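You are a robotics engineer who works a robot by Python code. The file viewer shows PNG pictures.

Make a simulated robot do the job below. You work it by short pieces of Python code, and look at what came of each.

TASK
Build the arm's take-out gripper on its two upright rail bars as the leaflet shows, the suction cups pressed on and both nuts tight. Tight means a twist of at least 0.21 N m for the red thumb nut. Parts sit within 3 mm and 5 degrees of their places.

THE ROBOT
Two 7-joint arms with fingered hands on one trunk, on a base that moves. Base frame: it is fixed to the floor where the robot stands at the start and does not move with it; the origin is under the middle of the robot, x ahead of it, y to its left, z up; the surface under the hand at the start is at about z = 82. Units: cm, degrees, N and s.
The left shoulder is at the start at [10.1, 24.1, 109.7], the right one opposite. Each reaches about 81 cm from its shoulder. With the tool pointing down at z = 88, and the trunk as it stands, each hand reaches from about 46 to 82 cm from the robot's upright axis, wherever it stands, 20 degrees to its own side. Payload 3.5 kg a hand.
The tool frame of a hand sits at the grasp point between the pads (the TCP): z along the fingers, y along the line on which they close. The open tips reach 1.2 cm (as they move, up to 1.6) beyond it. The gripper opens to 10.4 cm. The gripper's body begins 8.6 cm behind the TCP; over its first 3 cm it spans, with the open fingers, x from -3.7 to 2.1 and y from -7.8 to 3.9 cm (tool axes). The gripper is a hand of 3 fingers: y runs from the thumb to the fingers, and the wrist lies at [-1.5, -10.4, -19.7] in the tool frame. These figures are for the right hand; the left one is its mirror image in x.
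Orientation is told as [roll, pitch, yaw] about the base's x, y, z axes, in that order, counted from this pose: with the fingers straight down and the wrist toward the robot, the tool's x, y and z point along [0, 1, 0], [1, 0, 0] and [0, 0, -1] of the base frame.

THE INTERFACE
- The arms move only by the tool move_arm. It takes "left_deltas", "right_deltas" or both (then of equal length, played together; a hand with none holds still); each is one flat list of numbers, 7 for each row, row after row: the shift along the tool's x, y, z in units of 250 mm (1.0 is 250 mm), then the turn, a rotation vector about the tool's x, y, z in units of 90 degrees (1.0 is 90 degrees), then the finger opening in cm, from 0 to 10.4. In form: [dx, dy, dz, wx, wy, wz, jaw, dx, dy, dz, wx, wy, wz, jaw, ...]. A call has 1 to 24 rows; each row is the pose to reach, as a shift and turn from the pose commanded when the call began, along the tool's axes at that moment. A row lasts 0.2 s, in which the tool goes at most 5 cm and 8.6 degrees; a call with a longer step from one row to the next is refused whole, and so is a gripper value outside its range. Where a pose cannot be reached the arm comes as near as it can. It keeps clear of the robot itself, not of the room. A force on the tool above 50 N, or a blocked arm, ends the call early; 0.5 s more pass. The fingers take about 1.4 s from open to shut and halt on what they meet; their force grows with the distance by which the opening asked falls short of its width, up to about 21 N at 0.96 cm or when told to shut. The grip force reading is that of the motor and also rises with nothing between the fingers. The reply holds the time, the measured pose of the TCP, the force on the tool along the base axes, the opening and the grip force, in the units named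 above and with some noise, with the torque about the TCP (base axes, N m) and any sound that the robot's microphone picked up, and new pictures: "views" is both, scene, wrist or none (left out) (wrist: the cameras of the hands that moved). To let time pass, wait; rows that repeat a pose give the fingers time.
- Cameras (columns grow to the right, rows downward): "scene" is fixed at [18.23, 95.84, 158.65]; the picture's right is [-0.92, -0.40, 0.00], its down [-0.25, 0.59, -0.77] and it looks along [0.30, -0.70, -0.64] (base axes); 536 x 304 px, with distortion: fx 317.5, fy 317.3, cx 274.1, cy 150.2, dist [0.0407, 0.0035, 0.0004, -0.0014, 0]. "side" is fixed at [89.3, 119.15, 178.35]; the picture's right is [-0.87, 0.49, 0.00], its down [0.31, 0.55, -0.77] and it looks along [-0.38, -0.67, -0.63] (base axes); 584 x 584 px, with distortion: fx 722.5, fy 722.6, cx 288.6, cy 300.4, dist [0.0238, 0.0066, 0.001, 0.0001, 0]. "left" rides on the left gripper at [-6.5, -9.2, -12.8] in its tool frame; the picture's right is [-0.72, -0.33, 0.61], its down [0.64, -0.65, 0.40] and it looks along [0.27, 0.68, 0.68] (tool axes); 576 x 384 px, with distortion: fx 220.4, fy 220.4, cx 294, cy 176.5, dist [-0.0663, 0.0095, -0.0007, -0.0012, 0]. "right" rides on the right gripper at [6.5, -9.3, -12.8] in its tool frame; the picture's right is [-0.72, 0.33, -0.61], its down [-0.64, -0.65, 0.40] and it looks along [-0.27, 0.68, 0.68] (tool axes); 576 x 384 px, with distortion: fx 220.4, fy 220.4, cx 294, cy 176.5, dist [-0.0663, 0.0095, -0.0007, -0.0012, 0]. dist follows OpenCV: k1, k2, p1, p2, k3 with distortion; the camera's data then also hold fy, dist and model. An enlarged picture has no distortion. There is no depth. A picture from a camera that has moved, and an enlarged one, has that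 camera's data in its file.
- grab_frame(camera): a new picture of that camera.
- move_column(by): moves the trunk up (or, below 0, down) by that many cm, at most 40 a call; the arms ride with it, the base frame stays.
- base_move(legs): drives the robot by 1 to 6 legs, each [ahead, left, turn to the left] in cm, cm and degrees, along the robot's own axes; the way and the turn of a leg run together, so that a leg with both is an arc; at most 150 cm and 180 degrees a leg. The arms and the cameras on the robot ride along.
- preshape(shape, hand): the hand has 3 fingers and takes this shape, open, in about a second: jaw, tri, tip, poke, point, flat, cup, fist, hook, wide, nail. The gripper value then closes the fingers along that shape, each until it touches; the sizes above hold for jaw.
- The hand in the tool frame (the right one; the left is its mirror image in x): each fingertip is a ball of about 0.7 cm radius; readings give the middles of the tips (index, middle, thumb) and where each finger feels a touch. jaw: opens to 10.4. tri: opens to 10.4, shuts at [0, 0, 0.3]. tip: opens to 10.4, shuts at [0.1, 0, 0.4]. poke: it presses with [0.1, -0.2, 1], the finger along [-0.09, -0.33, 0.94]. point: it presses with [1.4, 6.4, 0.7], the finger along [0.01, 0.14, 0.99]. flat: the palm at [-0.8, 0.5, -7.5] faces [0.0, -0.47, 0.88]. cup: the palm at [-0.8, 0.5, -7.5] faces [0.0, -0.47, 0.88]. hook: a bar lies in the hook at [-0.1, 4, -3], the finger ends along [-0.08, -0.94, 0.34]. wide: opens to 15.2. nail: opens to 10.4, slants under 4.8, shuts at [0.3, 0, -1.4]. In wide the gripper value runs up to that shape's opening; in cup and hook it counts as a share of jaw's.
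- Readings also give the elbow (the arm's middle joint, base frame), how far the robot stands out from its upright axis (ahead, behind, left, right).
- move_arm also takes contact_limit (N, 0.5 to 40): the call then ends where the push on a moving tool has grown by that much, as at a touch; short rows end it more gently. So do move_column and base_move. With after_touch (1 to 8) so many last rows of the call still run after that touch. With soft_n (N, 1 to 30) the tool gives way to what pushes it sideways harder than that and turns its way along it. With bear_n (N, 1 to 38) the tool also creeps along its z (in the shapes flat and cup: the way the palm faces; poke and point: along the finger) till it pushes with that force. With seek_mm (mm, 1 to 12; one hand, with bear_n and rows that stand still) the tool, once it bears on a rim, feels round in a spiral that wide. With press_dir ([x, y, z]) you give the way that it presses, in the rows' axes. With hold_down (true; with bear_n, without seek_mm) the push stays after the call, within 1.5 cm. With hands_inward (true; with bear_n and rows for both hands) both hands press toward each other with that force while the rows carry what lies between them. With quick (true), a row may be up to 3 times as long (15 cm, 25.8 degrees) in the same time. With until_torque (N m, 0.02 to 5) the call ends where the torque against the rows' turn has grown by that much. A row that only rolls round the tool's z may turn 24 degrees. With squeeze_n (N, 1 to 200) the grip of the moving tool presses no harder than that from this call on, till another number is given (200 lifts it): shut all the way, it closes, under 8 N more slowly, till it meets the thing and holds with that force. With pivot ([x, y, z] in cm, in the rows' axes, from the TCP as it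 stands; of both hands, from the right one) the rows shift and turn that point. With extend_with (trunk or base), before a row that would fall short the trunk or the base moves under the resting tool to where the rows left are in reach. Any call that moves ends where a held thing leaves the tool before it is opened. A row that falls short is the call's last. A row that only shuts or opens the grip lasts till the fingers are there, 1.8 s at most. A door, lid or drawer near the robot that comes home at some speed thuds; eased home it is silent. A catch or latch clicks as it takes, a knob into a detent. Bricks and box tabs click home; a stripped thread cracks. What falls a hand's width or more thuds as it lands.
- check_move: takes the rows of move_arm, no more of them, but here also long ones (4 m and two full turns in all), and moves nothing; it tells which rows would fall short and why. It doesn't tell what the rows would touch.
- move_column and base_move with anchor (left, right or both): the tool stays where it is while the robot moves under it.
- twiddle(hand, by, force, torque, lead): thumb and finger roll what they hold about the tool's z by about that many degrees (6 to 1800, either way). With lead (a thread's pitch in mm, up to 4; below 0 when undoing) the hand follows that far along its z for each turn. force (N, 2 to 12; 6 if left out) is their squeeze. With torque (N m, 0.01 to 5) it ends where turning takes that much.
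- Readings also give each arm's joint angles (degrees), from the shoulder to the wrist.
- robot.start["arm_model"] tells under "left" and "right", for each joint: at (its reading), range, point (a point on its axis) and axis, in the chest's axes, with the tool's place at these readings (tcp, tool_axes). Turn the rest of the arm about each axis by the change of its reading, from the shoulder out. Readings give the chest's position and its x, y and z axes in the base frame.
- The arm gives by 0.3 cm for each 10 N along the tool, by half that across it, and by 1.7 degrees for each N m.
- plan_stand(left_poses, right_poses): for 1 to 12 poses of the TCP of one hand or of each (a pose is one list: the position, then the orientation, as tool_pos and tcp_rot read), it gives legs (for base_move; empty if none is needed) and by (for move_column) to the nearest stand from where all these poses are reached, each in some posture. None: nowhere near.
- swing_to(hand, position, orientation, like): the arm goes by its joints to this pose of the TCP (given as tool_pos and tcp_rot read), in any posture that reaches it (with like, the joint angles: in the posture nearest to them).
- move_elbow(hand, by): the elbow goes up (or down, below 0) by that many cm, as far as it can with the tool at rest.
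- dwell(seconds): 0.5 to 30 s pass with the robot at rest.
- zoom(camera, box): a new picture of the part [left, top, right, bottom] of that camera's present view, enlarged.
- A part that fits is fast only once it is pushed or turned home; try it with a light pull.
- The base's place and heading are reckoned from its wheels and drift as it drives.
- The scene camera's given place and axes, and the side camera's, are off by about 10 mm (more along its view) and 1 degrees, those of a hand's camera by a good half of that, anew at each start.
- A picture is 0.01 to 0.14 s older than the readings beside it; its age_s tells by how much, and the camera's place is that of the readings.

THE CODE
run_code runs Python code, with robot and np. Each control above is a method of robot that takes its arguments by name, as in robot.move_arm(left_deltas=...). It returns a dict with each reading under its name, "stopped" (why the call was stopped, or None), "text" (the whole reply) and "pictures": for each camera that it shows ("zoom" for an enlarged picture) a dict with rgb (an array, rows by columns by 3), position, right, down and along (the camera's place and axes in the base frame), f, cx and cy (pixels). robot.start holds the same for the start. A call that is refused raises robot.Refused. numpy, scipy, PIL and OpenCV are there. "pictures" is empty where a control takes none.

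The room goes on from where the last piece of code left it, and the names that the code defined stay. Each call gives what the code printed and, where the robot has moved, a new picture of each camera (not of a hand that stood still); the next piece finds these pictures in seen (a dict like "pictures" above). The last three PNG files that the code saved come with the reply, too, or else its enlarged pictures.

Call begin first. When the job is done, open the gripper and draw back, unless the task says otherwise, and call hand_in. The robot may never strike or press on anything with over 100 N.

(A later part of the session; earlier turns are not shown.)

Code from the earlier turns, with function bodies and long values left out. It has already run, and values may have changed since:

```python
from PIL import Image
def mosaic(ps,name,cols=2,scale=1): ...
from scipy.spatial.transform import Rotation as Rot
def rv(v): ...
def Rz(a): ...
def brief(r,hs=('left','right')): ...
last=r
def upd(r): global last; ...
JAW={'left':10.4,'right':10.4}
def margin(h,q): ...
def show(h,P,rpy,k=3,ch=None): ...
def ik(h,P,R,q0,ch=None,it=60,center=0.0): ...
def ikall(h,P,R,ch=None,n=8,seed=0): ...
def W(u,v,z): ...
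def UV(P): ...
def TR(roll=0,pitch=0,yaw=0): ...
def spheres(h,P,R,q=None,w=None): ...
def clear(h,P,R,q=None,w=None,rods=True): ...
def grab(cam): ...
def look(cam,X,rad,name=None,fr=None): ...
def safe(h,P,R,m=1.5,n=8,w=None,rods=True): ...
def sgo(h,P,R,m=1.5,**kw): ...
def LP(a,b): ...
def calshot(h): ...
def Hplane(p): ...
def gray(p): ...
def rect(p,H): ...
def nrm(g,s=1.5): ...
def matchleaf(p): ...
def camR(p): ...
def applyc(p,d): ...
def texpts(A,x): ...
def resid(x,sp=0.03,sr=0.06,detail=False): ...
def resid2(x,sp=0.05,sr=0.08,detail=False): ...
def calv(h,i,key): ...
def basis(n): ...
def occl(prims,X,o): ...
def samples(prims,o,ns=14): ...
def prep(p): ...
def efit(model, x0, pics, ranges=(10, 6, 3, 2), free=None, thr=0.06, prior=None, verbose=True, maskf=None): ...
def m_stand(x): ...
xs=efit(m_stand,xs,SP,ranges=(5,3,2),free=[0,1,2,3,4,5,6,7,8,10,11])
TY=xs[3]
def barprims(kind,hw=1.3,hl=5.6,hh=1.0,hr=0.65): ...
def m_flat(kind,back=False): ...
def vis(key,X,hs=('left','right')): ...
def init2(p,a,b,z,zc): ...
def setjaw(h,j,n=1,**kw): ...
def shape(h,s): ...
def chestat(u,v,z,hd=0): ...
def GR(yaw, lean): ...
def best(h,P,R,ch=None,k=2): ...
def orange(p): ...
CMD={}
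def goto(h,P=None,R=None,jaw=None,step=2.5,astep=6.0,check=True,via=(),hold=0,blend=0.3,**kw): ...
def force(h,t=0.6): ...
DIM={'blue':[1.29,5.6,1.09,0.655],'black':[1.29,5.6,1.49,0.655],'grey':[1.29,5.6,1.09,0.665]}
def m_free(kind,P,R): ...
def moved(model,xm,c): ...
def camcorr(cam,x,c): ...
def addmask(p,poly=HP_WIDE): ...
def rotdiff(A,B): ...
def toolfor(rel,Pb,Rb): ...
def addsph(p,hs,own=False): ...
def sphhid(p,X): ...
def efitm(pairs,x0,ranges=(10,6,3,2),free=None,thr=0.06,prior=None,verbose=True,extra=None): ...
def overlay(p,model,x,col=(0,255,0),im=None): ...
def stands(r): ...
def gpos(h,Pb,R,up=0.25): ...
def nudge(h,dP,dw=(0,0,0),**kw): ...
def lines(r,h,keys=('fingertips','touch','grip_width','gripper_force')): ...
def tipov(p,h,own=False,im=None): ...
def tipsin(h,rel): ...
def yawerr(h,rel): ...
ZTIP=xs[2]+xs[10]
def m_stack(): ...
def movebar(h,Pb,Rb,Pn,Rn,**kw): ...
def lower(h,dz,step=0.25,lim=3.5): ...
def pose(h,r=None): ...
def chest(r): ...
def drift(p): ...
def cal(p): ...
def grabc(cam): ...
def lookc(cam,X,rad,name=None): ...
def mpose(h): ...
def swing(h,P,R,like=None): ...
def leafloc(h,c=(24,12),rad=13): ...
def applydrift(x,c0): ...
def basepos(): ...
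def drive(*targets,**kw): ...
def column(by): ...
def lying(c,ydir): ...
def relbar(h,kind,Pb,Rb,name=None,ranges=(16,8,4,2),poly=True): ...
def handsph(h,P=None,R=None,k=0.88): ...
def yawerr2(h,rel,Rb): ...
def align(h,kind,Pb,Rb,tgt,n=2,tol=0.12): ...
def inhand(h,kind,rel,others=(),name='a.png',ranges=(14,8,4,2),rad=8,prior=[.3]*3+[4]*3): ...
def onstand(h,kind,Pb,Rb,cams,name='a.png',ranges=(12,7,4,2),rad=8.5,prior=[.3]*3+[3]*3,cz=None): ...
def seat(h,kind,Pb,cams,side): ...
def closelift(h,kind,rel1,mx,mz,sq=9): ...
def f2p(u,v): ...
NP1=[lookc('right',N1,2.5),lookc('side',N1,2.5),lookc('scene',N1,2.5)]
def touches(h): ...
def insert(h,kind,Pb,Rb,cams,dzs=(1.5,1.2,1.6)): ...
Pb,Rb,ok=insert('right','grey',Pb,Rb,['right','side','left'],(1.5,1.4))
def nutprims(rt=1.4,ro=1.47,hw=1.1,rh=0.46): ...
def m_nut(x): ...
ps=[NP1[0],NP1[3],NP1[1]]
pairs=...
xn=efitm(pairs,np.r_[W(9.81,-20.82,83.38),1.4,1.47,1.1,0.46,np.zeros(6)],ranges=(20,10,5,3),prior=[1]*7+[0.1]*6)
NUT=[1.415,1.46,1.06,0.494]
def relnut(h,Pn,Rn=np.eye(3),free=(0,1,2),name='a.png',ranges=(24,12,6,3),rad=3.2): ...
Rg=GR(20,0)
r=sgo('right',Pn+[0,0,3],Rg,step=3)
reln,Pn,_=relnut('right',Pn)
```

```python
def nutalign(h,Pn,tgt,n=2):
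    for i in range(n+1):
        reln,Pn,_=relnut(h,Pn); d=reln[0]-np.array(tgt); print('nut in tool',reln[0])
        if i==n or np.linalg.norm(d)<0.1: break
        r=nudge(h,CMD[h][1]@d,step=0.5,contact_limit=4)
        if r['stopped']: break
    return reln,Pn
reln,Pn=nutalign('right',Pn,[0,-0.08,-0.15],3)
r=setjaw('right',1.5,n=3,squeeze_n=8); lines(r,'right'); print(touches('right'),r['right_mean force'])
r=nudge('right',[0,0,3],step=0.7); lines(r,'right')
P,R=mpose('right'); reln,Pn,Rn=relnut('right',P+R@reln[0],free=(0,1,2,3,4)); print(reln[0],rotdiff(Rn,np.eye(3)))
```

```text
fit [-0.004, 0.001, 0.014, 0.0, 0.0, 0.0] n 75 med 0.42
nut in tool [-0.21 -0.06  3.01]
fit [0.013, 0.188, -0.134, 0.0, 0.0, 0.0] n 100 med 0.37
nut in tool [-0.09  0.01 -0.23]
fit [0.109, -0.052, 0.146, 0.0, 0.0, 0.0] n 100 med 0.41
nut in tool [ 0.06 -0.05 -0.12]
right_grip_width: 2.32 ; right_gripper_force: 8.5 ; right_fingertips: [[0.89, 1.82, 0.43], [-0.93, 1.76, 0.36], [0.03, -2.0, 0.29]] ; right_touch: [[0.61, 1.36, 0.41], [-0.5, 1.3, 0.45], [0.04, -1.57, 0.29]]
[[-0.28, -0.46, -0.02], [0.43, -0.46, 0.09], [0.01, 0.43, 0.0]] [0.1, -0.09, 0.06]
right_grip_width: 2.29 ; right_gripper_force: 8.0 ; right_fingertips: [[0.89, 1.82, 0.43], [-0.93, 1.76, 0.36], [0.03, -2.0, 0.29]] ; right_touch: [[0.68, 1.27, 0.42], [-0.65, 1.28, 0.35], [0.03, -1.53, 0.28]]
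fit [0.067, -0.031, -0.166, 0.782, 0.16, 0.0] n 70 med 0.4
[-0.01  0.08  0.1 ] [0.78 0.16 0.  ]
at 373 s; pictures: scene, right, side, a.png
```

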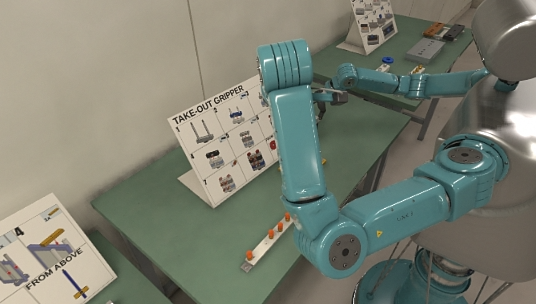

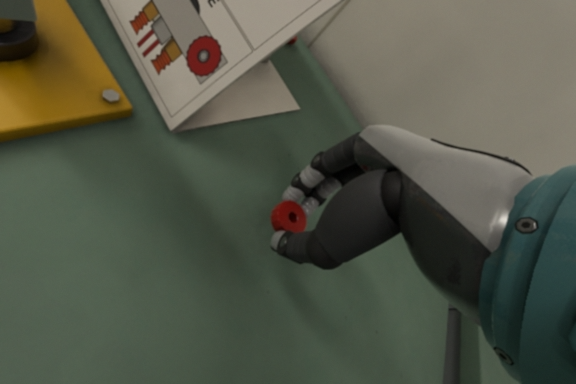

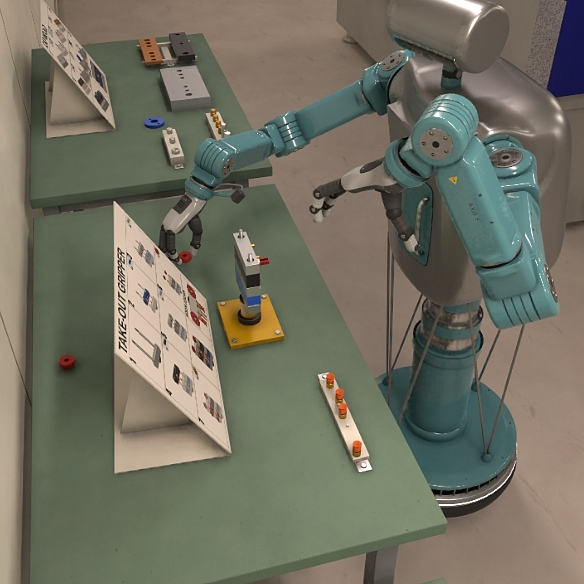

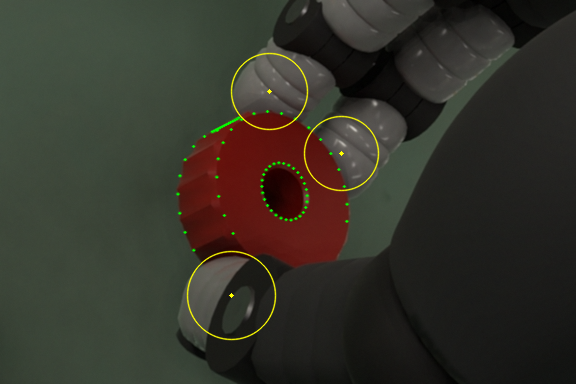

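```python
r=sgo('right',W(4,-18,99),GR(50,0),step=3)
r=column(7)
r=sgo('left',W(-3,24,104),GR(-65,-20),step=4)
ZS=ZTIP
for y in (110,90,50,0,-20): print(y,best('right',W(0,-4,104),GR(y,0),k=3))
Rg=GR(100,0); reln=(np.array([0,-0.05,0.0]),reln[1])
Pt=W(0,-4,ZS+1.6+0.7)-Rg@reln[0]
r=goto('right',Pt,Rg,via=[(W(1,-12,107),Rg),(Pt+[0,0,1.5],Rg)],step=2.5); brief(r)
def nutprims2():
    return nutprims(*NUT)+[('cyl',[0,0,-1.12],[0,0,-1.6],0.9)]
def nutstand(h,Pn,Rn,cams,v,name='a.png',ranges=(16,9,5,3),rad=4.5,free=(0,1,2,3,4)):
    ps=[]; Pn=np.array(Pn,float)
    for c in cams:
        p=lookc(c,W(0,v*0.8,101.2),rad)
        if c==h: p['sph']=handsph(h,*p['tool'])
        elif h: addsph(p,[h])
        ps.append(p)
    prS,PS,RS=m_stack(); prB=nutprims(*NUT); pairs=[]
    prS=prS+[('circ',[0,s*4.0,100.4-xs[2]],[0,0,1],0.66) for s in(-1,1)]+[('cyl',[-1.29,2*s,99.3-xs[2]],[-2.0,2*s,99.3-xs[2]],0.3) for s in(-1,1)]
    for k,p in enumerate(ps):
        q=dict(p); q['sph']=p.get('sph',[])+[(Pn+[0,0,-0.6],1.55)]
        pairs.append((lambda x,k=k:(prS,PS+x[6+3*k:9+3*k],RS),q))
        pairs.append((lambda x,k=k:(prB,Pn+x[:3]+x[6+3*k:9+3*k],rv(x[3:6])@Rn),p))
    x=efitm(pairs,np.zeros(6+3*len(ps)),ranges=ranges,free=list(free)+list(range(6,6+3*len(ps))),prior=[.3]*3+[3]*3+sum([[.2 if c in('left','right') else .04]*3 for c in cams],[]))
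    if name: mosaic([overlay(p,pairs[2*k+1][0],x,(255,255,0),overlay(pairs[2*k][1],pairs[2*k][0],x)) for k,p in enumerate(ps)],name)
    P=Pn+x[:3];R=rv(x[3:6])@Rn
    print('nut top uvz',UV(P),'axis',R[:,2]@Rz(TY)*57.3)
    return P,R
P,R=mpose('right'); Pn,Rn=nutstand('right',P+R@reln[0],np.eye(3),['right','left','side'],-4,ranges=(24,16,9,5,3))
```

```text
chest [-47.88  -9.92 122.85] None
110 m24 [93, 1, -78, 49, -68, 80, 116] ez121 | m22 [89, -1, -69, 49, 103, -83, -62] ez119 | m21 [110, -2, -119, 49, -23, 66, 102] ez128
90 m30 [87, 7, -70, 67, 94, -72, -35] ez118 | m28 [91, 9, -78, 67, -79, 68, 144] ez120 | m11 [66, -12, -23, 67, 49, -101, -45] ez110
50 m36 [87, 13, -75, 88, 66, -68, 24] ez118 | m20 [97, 14, -89, 88, -106, 58, -152] ez123 | m16 [60, -7, -35, 88, 32, -96, 0] ez106
0 m26 [100, 3, -92, 88, 57, -86, 87] ez124 | m25 [107, 2, -100, 88, -116, 79, -89] ez128 | m16 [84, 1, -73, 88, 39, -99, 75] ez117
-20 m18 [103, -5, -96, 80, 62, -94, 104] ez126 | m18 [108, -5, -101, 80, -112, 89, -74] ez128 | m1 [76, -10, -63, 80, 21, -114, 81] ez113
left pos [44.04, 40.6, 104.04] rot [20.0, 0.0, -80.0] F [0.7, -0.2, -0.3] M [0.02, -0.01, 0.02] w 13.45 gf 0.1 q [44.5, 71.0, -26.9, 110.7, 87.9, -66.3, -42.4]
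right pos [39.58, 12.89, 104.5] rot [-0.1, 0.0, 84.9] F [-0.8, -0.8, -0.4] M [0.02, -0.04, -0.02] w 2.29 gf 8.0 q [79.2, -0.9, -50.9, 59.4, 81.7, -87.9, -48.4]
fit [-0.292, 0.185, 0.007, -0.873, -1.019, 0.0, 0.222, -0.307, 0.141, -0.07, 0.079, 0.109, 0.01, 0.011, 0.062] n 1217 med 0.53
nut top uvz [ -0.39  -3.88 104.41] axis [-1.21  0.58 57.28]
at 381 s; pictures: scene, right, left, side, a.png
```

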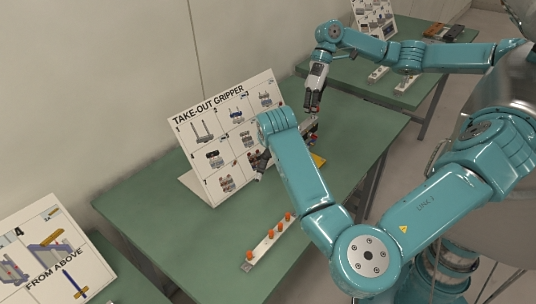

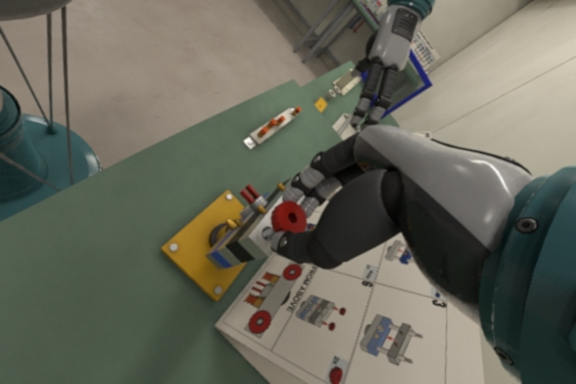

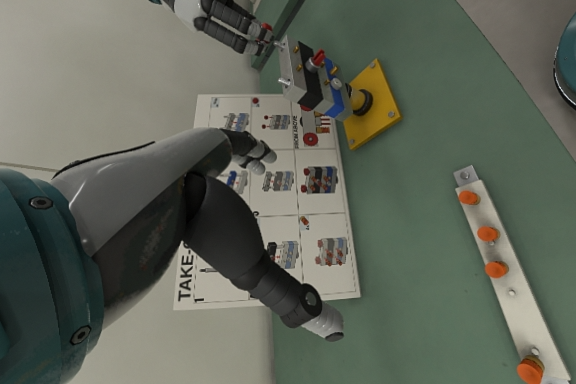

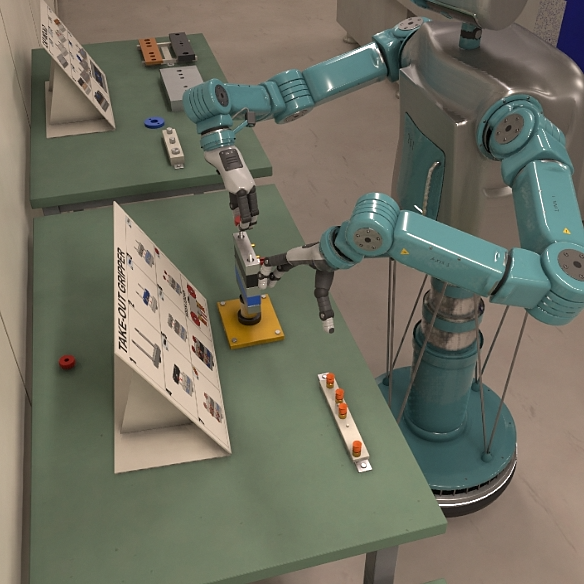

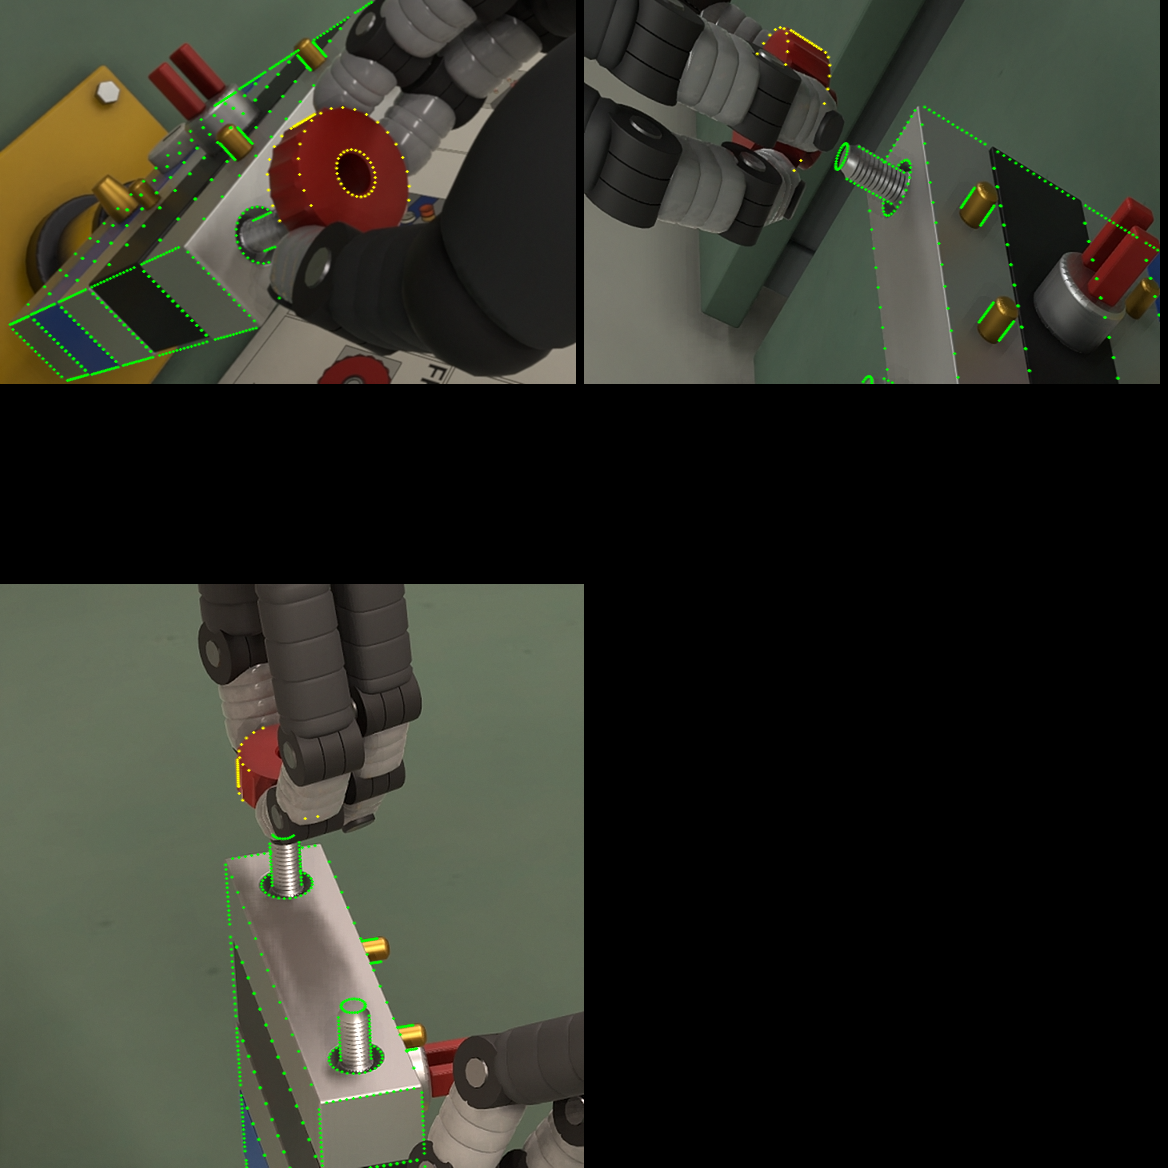

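```python
def nutover(h,Pn,Rn,v,cams):
    for i in range(3):
        tgt=W(0,v,ZS+1.6+0.25); ax=np.cross(Rn[:,2],[0,0,1.]); Q=Rot.from_rotvec(ax*0.7).as_matrix()
        movebar(h,Pn,np.eye(3),tgt,Q,step=0.3,astep=1)
        Pn,Rn=nutstand(h,tgt,Q@Rn,cams,v)
        if np.linalg.norm((Pn-tgt)[:2])<0.07: break
    return Pn,Rn
Pn,Rn=nutover('right',Pn,Rn,-4,['right','left','side'])
z0=last['right_tool_pos'][2]
r=lower('right',1.2,0.1,2.5)
Pn,Rn=nutstand('right',Pn+[0,0,last['right_tool_pos'][2]-z0],Rn,['right','left','side'],-4); lines(last,'right')
```

```text
fit [-0.024, -0.039, 0.001, -0.227, 0.19, 0.0, 0.116, -0.41, 0.421, -0.054, 0.083, 0.111, 0.008, 0.006, 0.055] n 1133 med 0.52
nut top uvz [ -0.01  -4.04 103.83] axis [-0.24  0.44 57.3 ]
z 102.54 F uvz [-0.63 -0.35 -0.31] M [-0.01 -0.01  0.04]
fit [0.009, 0.01, 0.243, -0.451, 0.572, 0.0, 0.092, -0.324, 0.189, -0.042, 0.089, 0.104, -0.002, -0.009, 0.039] n 1004 med 0.49
nut top uvz [ -0.01  -4.03 102.65] axis [ 0.2   1.03 57.29]
right_grip_width: 2.27 ; right_gripper_force: 7.6 ; right_fingertips: [[0.87, 1.81, 0.34], [-0.76, 1.7, 0.42], [0.02, -2.09, 0.25]] ; right_touch: [[0.71, 1.25, 0.29], [-0.53, 1.28, 0.46], [0.06, -1.49, 0.35]]
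at 385 s; pictures: scene, right, side, a.png
```

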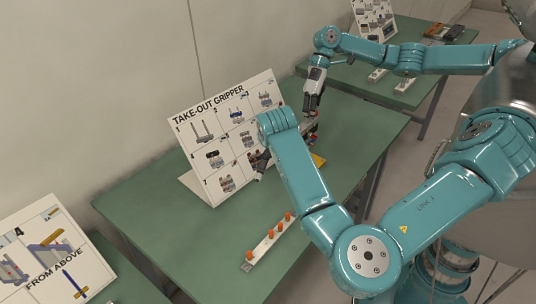

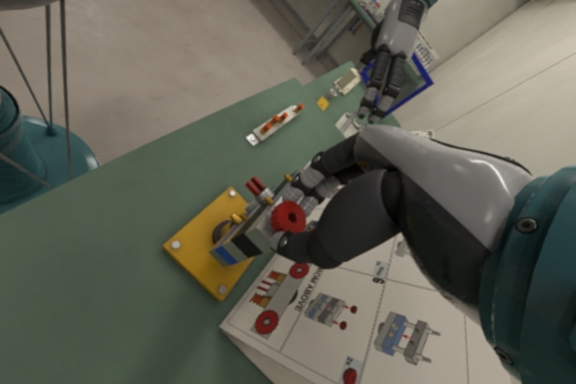

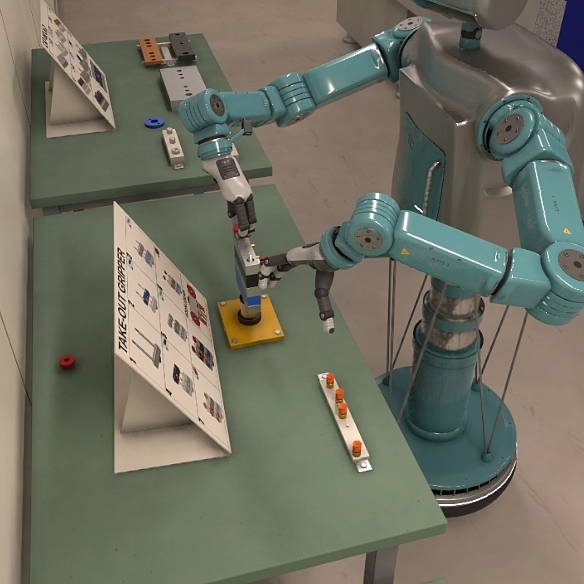

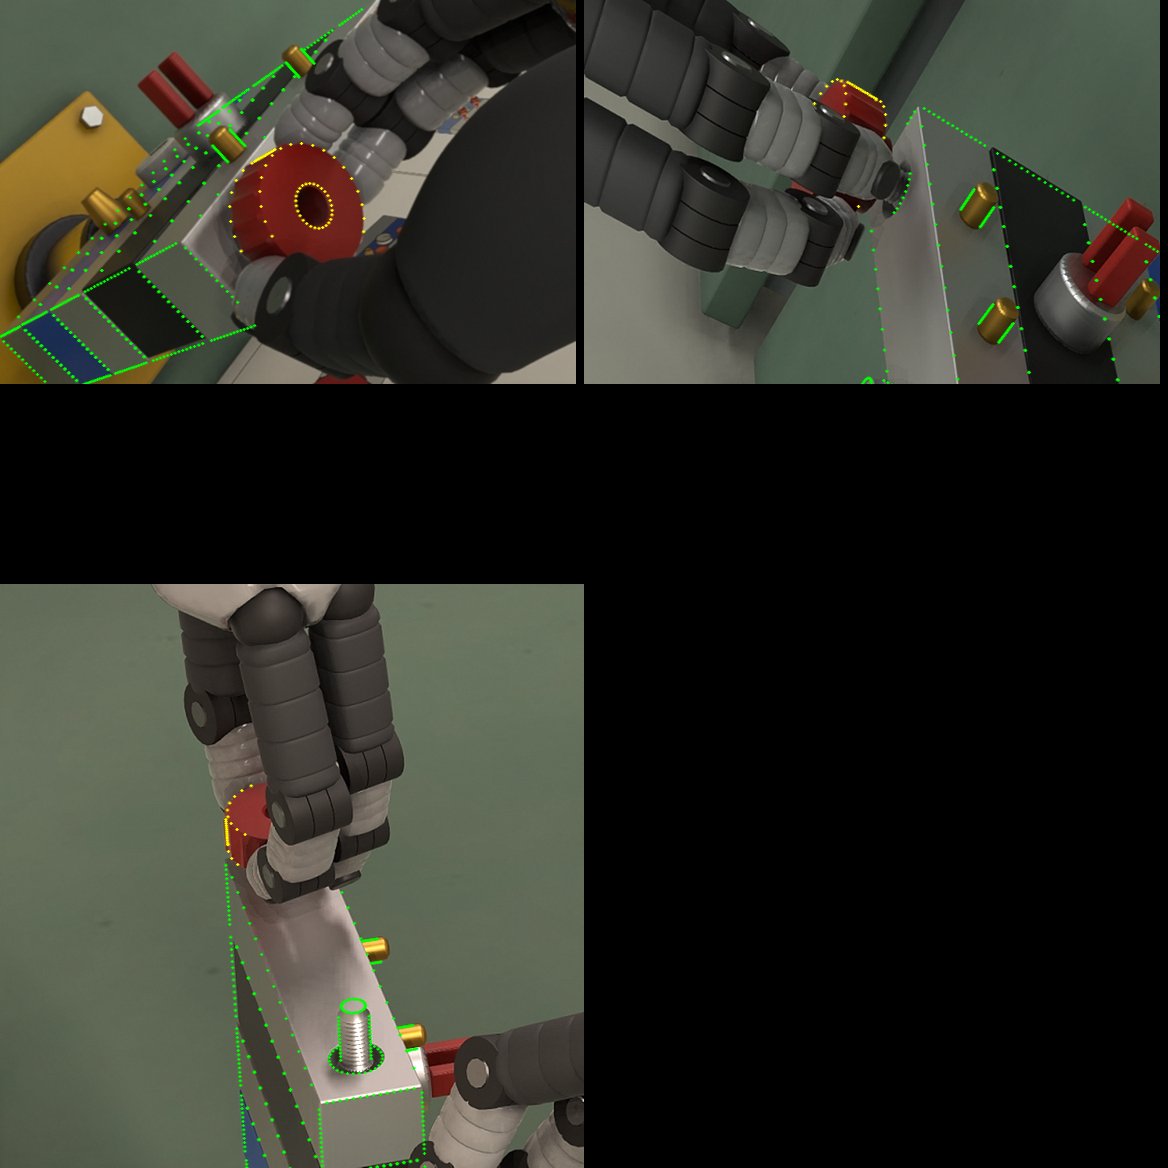

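```python
z0=last['right_tool_pos'][2]
r=lower('right',0.8,0.08,2.5)
Pn,Rn=nutstand('right',Pn+[0,0,last['right_tool_pos'][2]-z0],Rn,['right','left','side'],-4); lines(last,'right'); print(r['text'])
```

```text
STOPPED: stopped in row 7 (right hand): the force on the tool changed by as much as was asked; the commanded pose now lies on the row's line, as far along as the tool got
z 102.45 F uvz [ 0.23 -0.45  1.  ] M [-0.   -0.02 -0.01]
fit [-0.03, -0.007, -0.103, -0.762, -0.086, 0.0, 0.122, -0.334, 0.296, -0.049, 0.088, 0.103, -0.001, -0.009, 0.039] n 998 med 0.5
nut top uvz [ -0.04  -4.05 102.46] axis [-0.08  1.74 57.27]
right_grip_width: 2.38 ; right_gripper_force: 7.6 ; right_fingertips: [[0.87, 1.81, 0.34], [-0.76, 1.7, 0.42], [0.02, -2.09, 0.25]] ; right_touch: [[0.67, 1.3, 0.5], [-0.57, 1.34, 0.4], [0.02, -1.53, 0.21]]
clock: 387.0
left_tool_pos: [44.02, 40.63, 104.03]
left_tcp_rot: [20.0, 0.0, -80.0]
left_contact_force: [0.5, 0.3, 0.4]
left_moment: [-0.01, -0.02, 0.02]
left_grip_width: 13.45
left_gripper_force: 0.0
left_shape: wide
left_fingertips: [[-0.64, 7.36, -0.65], [1.04, 7.43, -0.55], [0.0, -7.56, -0.67]]
left_joint angles: [44.5, 71.0, -26.9, 110.7, 87.9, -66.3, -42.4]
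left_elbow: [15.89, 66.67, 115.7]
right_tool_pos: [39.95, 12.68, 102.45]
right_tcp_rot: [0.7, -0.7, 85.1]
right_contact_force: [-0.4, -1.2, 1.2]
right_moment: [0.0, -0.02, 0.0]
right_grip_width: 2.38
right_gripper_force: 8.0
right_shape: tri
right_fingertips: [[0.87, 1.81, 0.34], [-0.76, 1.7, 0.42], [0.02, -2.09, 0.25]]
right_touch: [[0.75, 1.21, 0.39], [-0.55, 1.32, 0.4], [-0.06, -1.6, 0.33]]
right_joint angles: [77.6, -1.2, -50.9, 56.7, 81.6, -86.8, -51.3]
right_elbow: [16.08, -9.17, 114.57]
right joints allow a turn about the tool's z of: [160.0, -20.0]
trunk travel left (down, up): [-32.2, 43.2]
robot x, y, heading: [-12.11, 20.16, -15.1]
stands out: [61.3, 24.0, 59.4, 30.4]
chest position: [-8.14, 19.34, 122.74]
chest axes: [[0.959, -0.2611, -0.1104], [0.2628, 0.9649, 0.0], [0.1065, -0.0291, 0.9939]]
stopped in row 7 (right hand): the force on the tool changed by as much as was asked; the commanded pose now lies on the row's line, as far along as the tool got
at 388 s; pictures: scene, side, a.png
```

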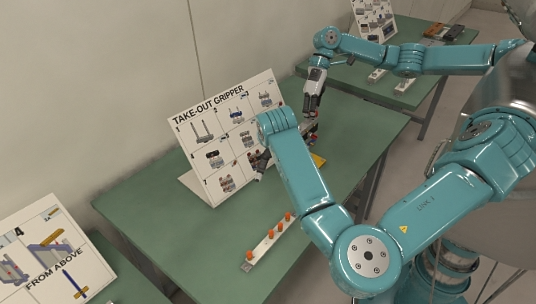

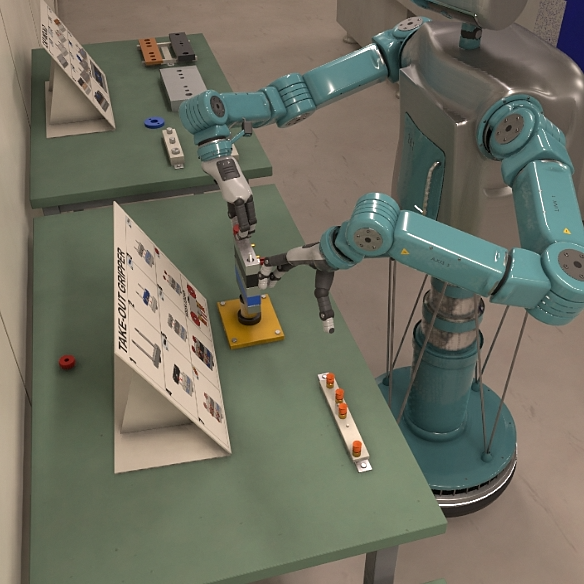

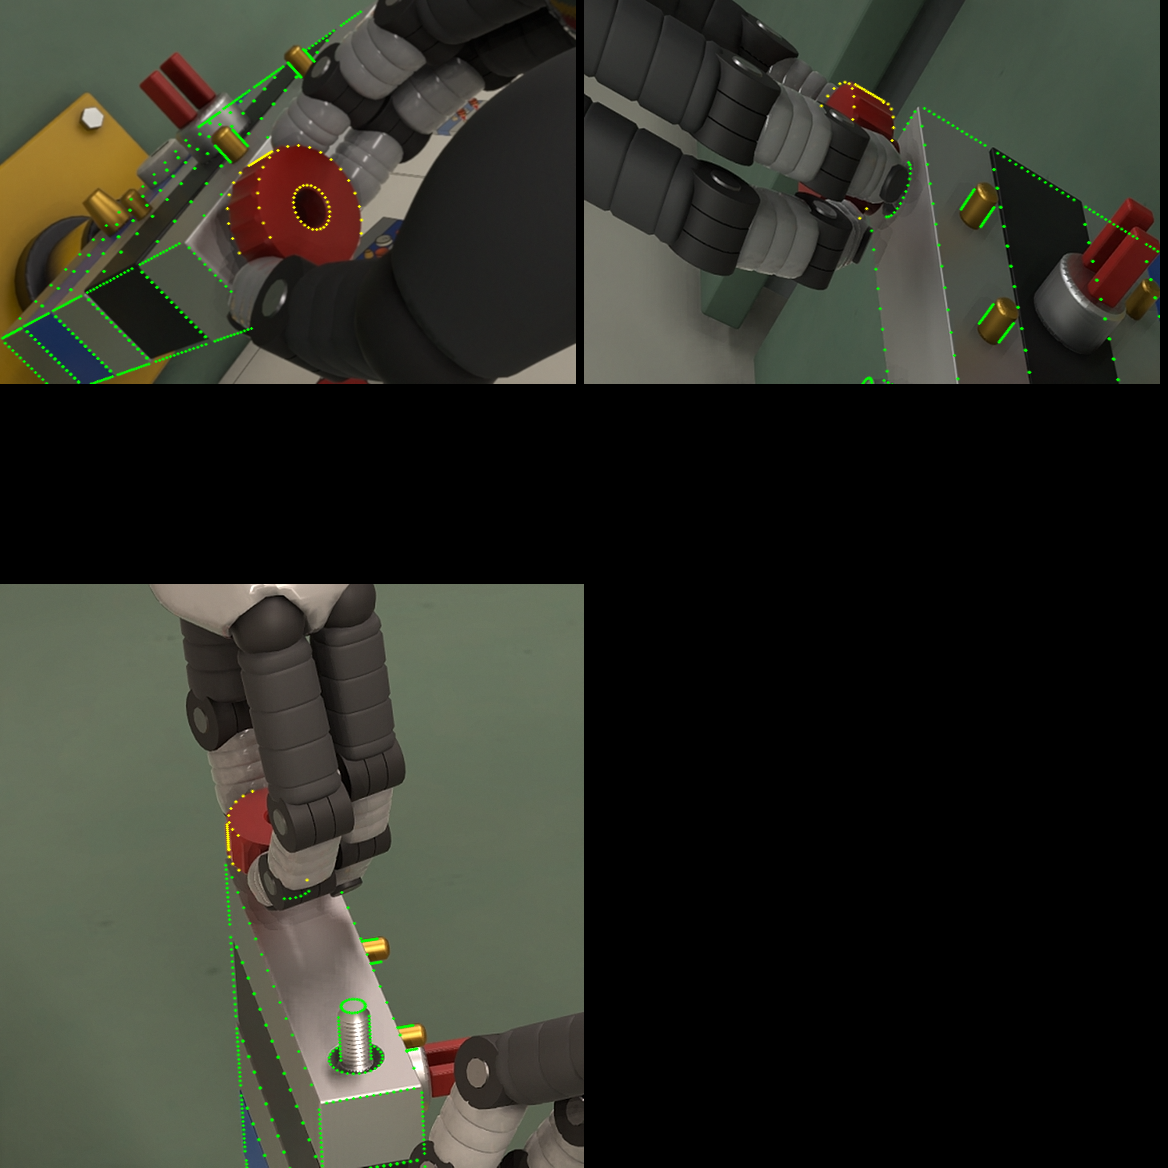

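```python
def turn(h,deg,astep=8,pivot=(0,-0.1,0),**kw):
    n=int(np.ceil(abs(deg)/astep)); d=[]
    for i in range(1,n+1): d+=[0,0,0,0,0,deg*i/n/90.,float(JAW[h])]
    r=upd(robot.move_arm(**{h+'_deltas':d},pivot=[float(a) for a in pivot],**kw)); CMD[h]=pose(h)
    print('turn',r[h+'_tcp_rot'],r[h+'_tool_pos'],'F',r[h+'_contact_force'],'M',r[h+'_moment'],r['stopped'],[l for l in r['text'].split('\n') if any(w in l for w in('sound','heard','click','crack','microphone'))])
    return r
for i in range(2):
    r=turn('right',45,bear_n=2.5,until_torque=0.12)
    if r['stopped']: break
Pn,Rn=nutstand('right',Pn,np.eye(3),['right','left','side'],-4); lines(last,'right')
```

```text
turn [1.3, 0.2, 39.7] [39.95, 12.66, 102.42] F [-1.3, -1.2, 0.5] M [0.0, 0.06, 0.02] None []
turn [1.0, 0.6, -5.1] [39.83, 12.68, 102.42] F [-3.4, -1.3, 3.6] M [-0.04, -0.02, 0.04] None []
fit [-0.008, -0.021, -0.052, 0.052, 0.194, 0.0, -0.033, -0.034, 0.241, 0.064, 0.035, 0.21, 0.006, 0.009, 0.063] n 874 med 0.46
nut top uvz [ -0.04  -4.07 102.41] axis [ 0.2 -0.  57.3]
right_grip_width: 2.18 ; right_gripper_force: 8.0 ; right_fingertips: [[0.8, 1.66, 0.44], [-0.91, 1.71, 0.39], [-0.09, -2.11, 0.28]] ; right_touch: [[0.58, 1.27, 0.43], [-0.56, 1.2, 0.4], [-0.2, -1.65, 0.32]]
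at 391 s; pictures: scene, right, side, a.png
```

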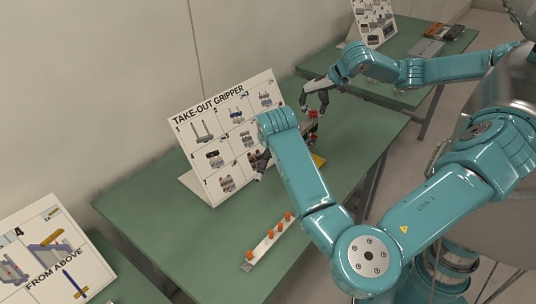

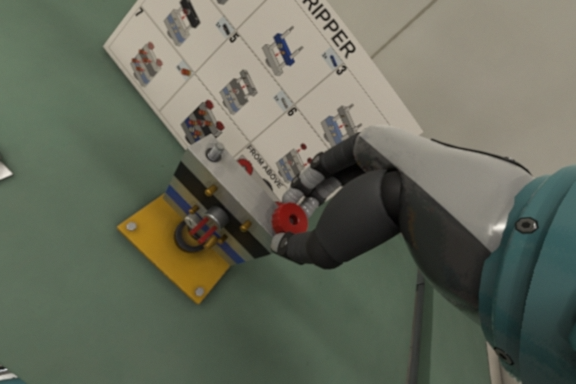

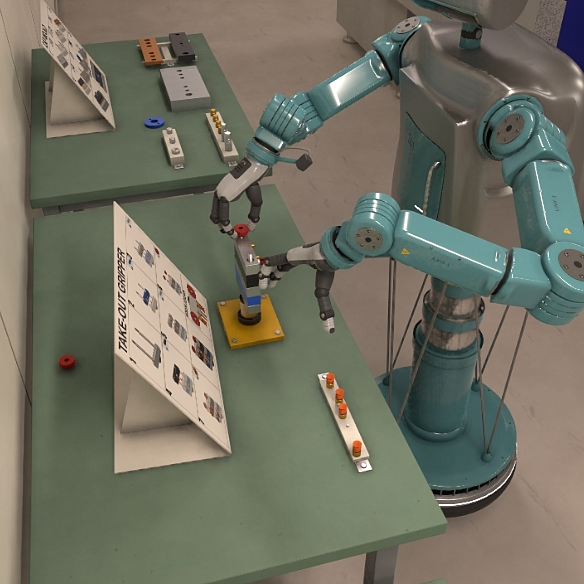

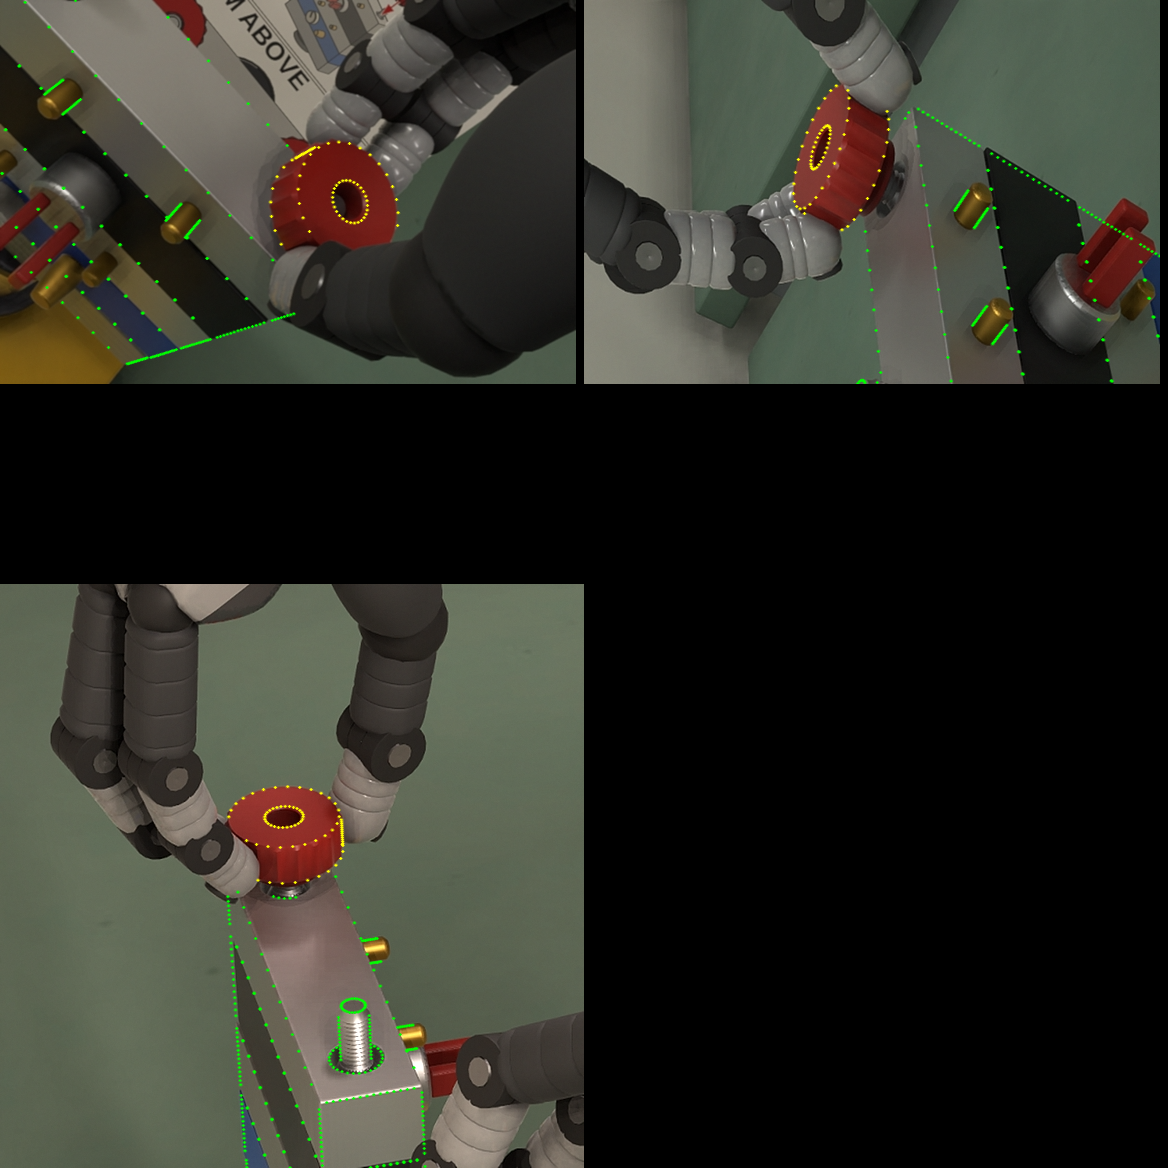

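```python
def short(r,h):
    print('\n'.join(l for l in r['text'].split('\n') if not l.startswith(('left' if h=='right' else 'right','chest','stands','trunk','robot x','clock')) and 'elbow' not in l))
setjaw('right',5.0)
P,R=CMD['right']; r=goto('right',P,GR(30,0),astep=8)
shape('right','tip'); setjaw('right',4.2)
reln,Pn_=nutalign('right',Pn+[0,0,0.2],[0,-0.05,-0.2],3)
r=upd(robot.twiddle(hand='right',by=360,force=6,torque=0.1,lead=1.5)); CMD['right']=pose('right'); short(r,'right')
Pn,Rn=nutstand('right',Pn-[0,0,0.1],np.eye(3),['right','left','side'],-4)
```

```text
fit [0.169, -0.192, -0.209, 0.0, 0.0, 0.0] n 73 med 0.34
nut in tool [-0.1  -0.17 -0.08]
fit [0.113, -0.035, 0.074, 0.0, 0.0, 0.0] n 76 med 0.36
nut in tool [ 0.07 -0.08 -0.26]
right_tool_pos: [39.94, 12.56, 102.0]
right_tcp_rot: [-0.1, 0.3, 15.2]
right_contact_force: [-0.3, 0.2, -0.6]
right_mean force: [-0.23, 0.04, 0.12]
right_moment: [0.0, 0.0, -0.01]
right_grip_width: 2.55
right_gripper_force: 0.0
right_shape: tip
right_fingertips: [[0.8, 2.13, 0.38], [-0.91, -0.33, -5.06], [-0.84, -2.3, 0.44]]
right_joint angles: [69.0, 3.8, -57.1, 91.0, 36.3, -88.5, 35.4]
fingers rolled: 363.0
strokes: 10
fit [0.015, 0.05, -0.048, 0.322, -0.192, 0.0, -0.078, -0.13, 0.248, 0.01, 0.055, 0.205, 0.002, 0.001, 0.051] n 942 med 0.59
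nut top uvz [ -0.04  -4.02 102.26] axis [-0.1  -0.36 57.3 ]
at 420 s; pictures: scene, right, side, a.png
```

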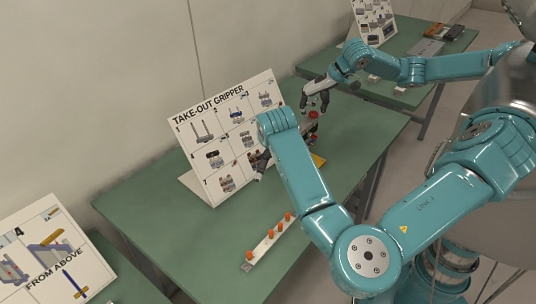

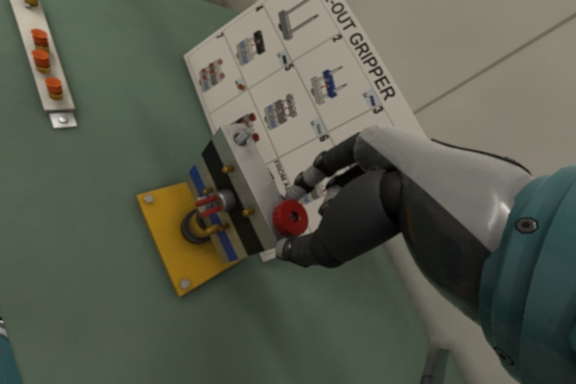

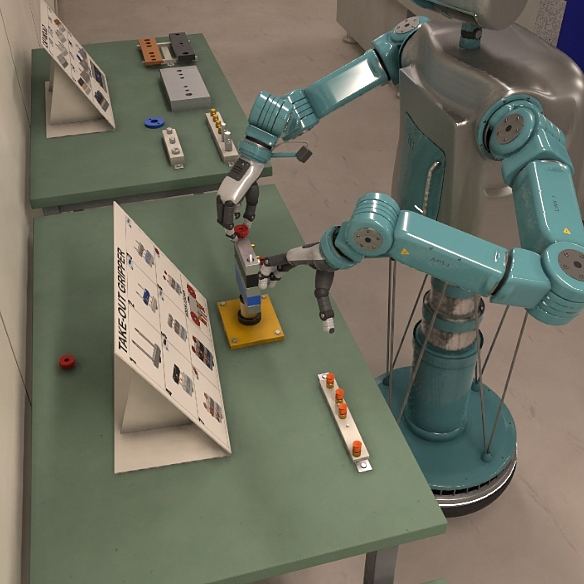

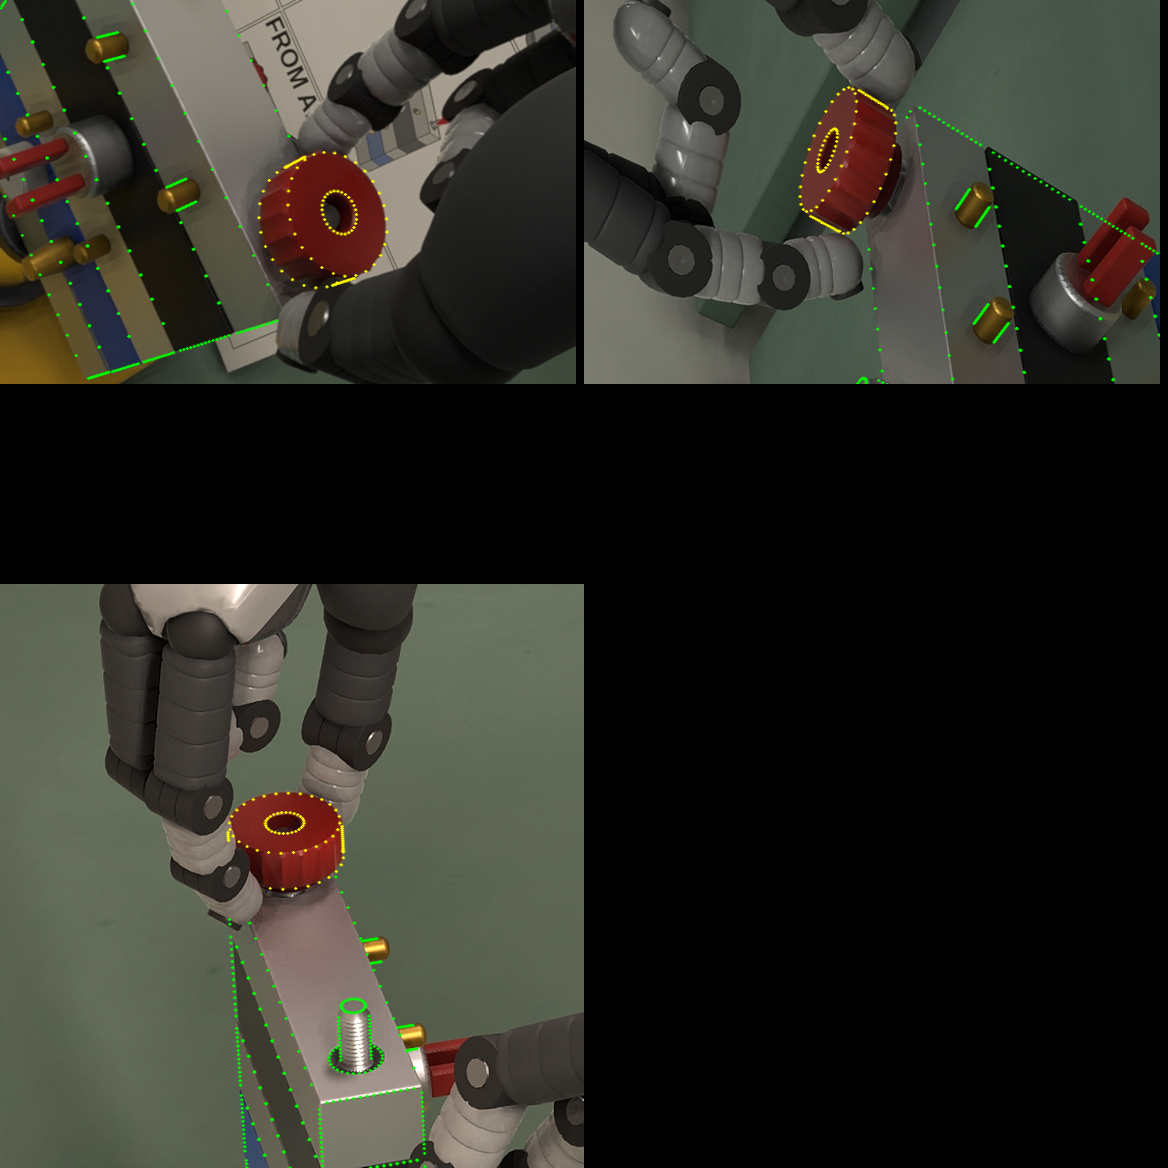

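```python
r=nudge('right',[0,0,0.25])
r=upd(robot.twiddle(hand='right',by=1000,force=6,torque=0.1,lead=1.5)); CMD['right']=pose('right'); short(r,'right')
Pn,Rn=nutstand('right',Pn-[0,0,0.25],np.eye(3),['right','left','side'],-4)
```

```text
right_tool_pos: [40.01, 12.57, 102.01]
right_tcp_rot: [0.2, -0.1, -19.0]
right_contact_force: [-1.0, -0.2, -0.3]
right_mean force: [0.3, -0.13, 0.18]
right_moment: [-0.03, 0.01, 0.04]
right_grip_width: 3.48
right_gripper_force: 0.1
right_shape: tip
right_fingertips: [[0.01, 2.5, 0.45], [-0.83, -0.35, -4.66], [0.02, -2.63, 0.31]]
right_joint angles: [68.7, -5.5, -58.9, 86.7, 18.2, -105.9, 64.7]
fingers rolled: 683.0
strokes: 18
stopped: the twist at the wrist rose to the torque asked for
fit [-0.0, 0.014, -0.021, 0.345, -0.287, 0.0, -0.01, -0.007, 0.203, 0.02, 0.054, 0.188, 0.025, -0.018, 0.056] n 904 med 0.46
nut top uvz [ -0.04  -4.   101.99] axis [-0.19 -0.41 57.3 ]
at 471 s; pictures: scene, right, side, a.png
```

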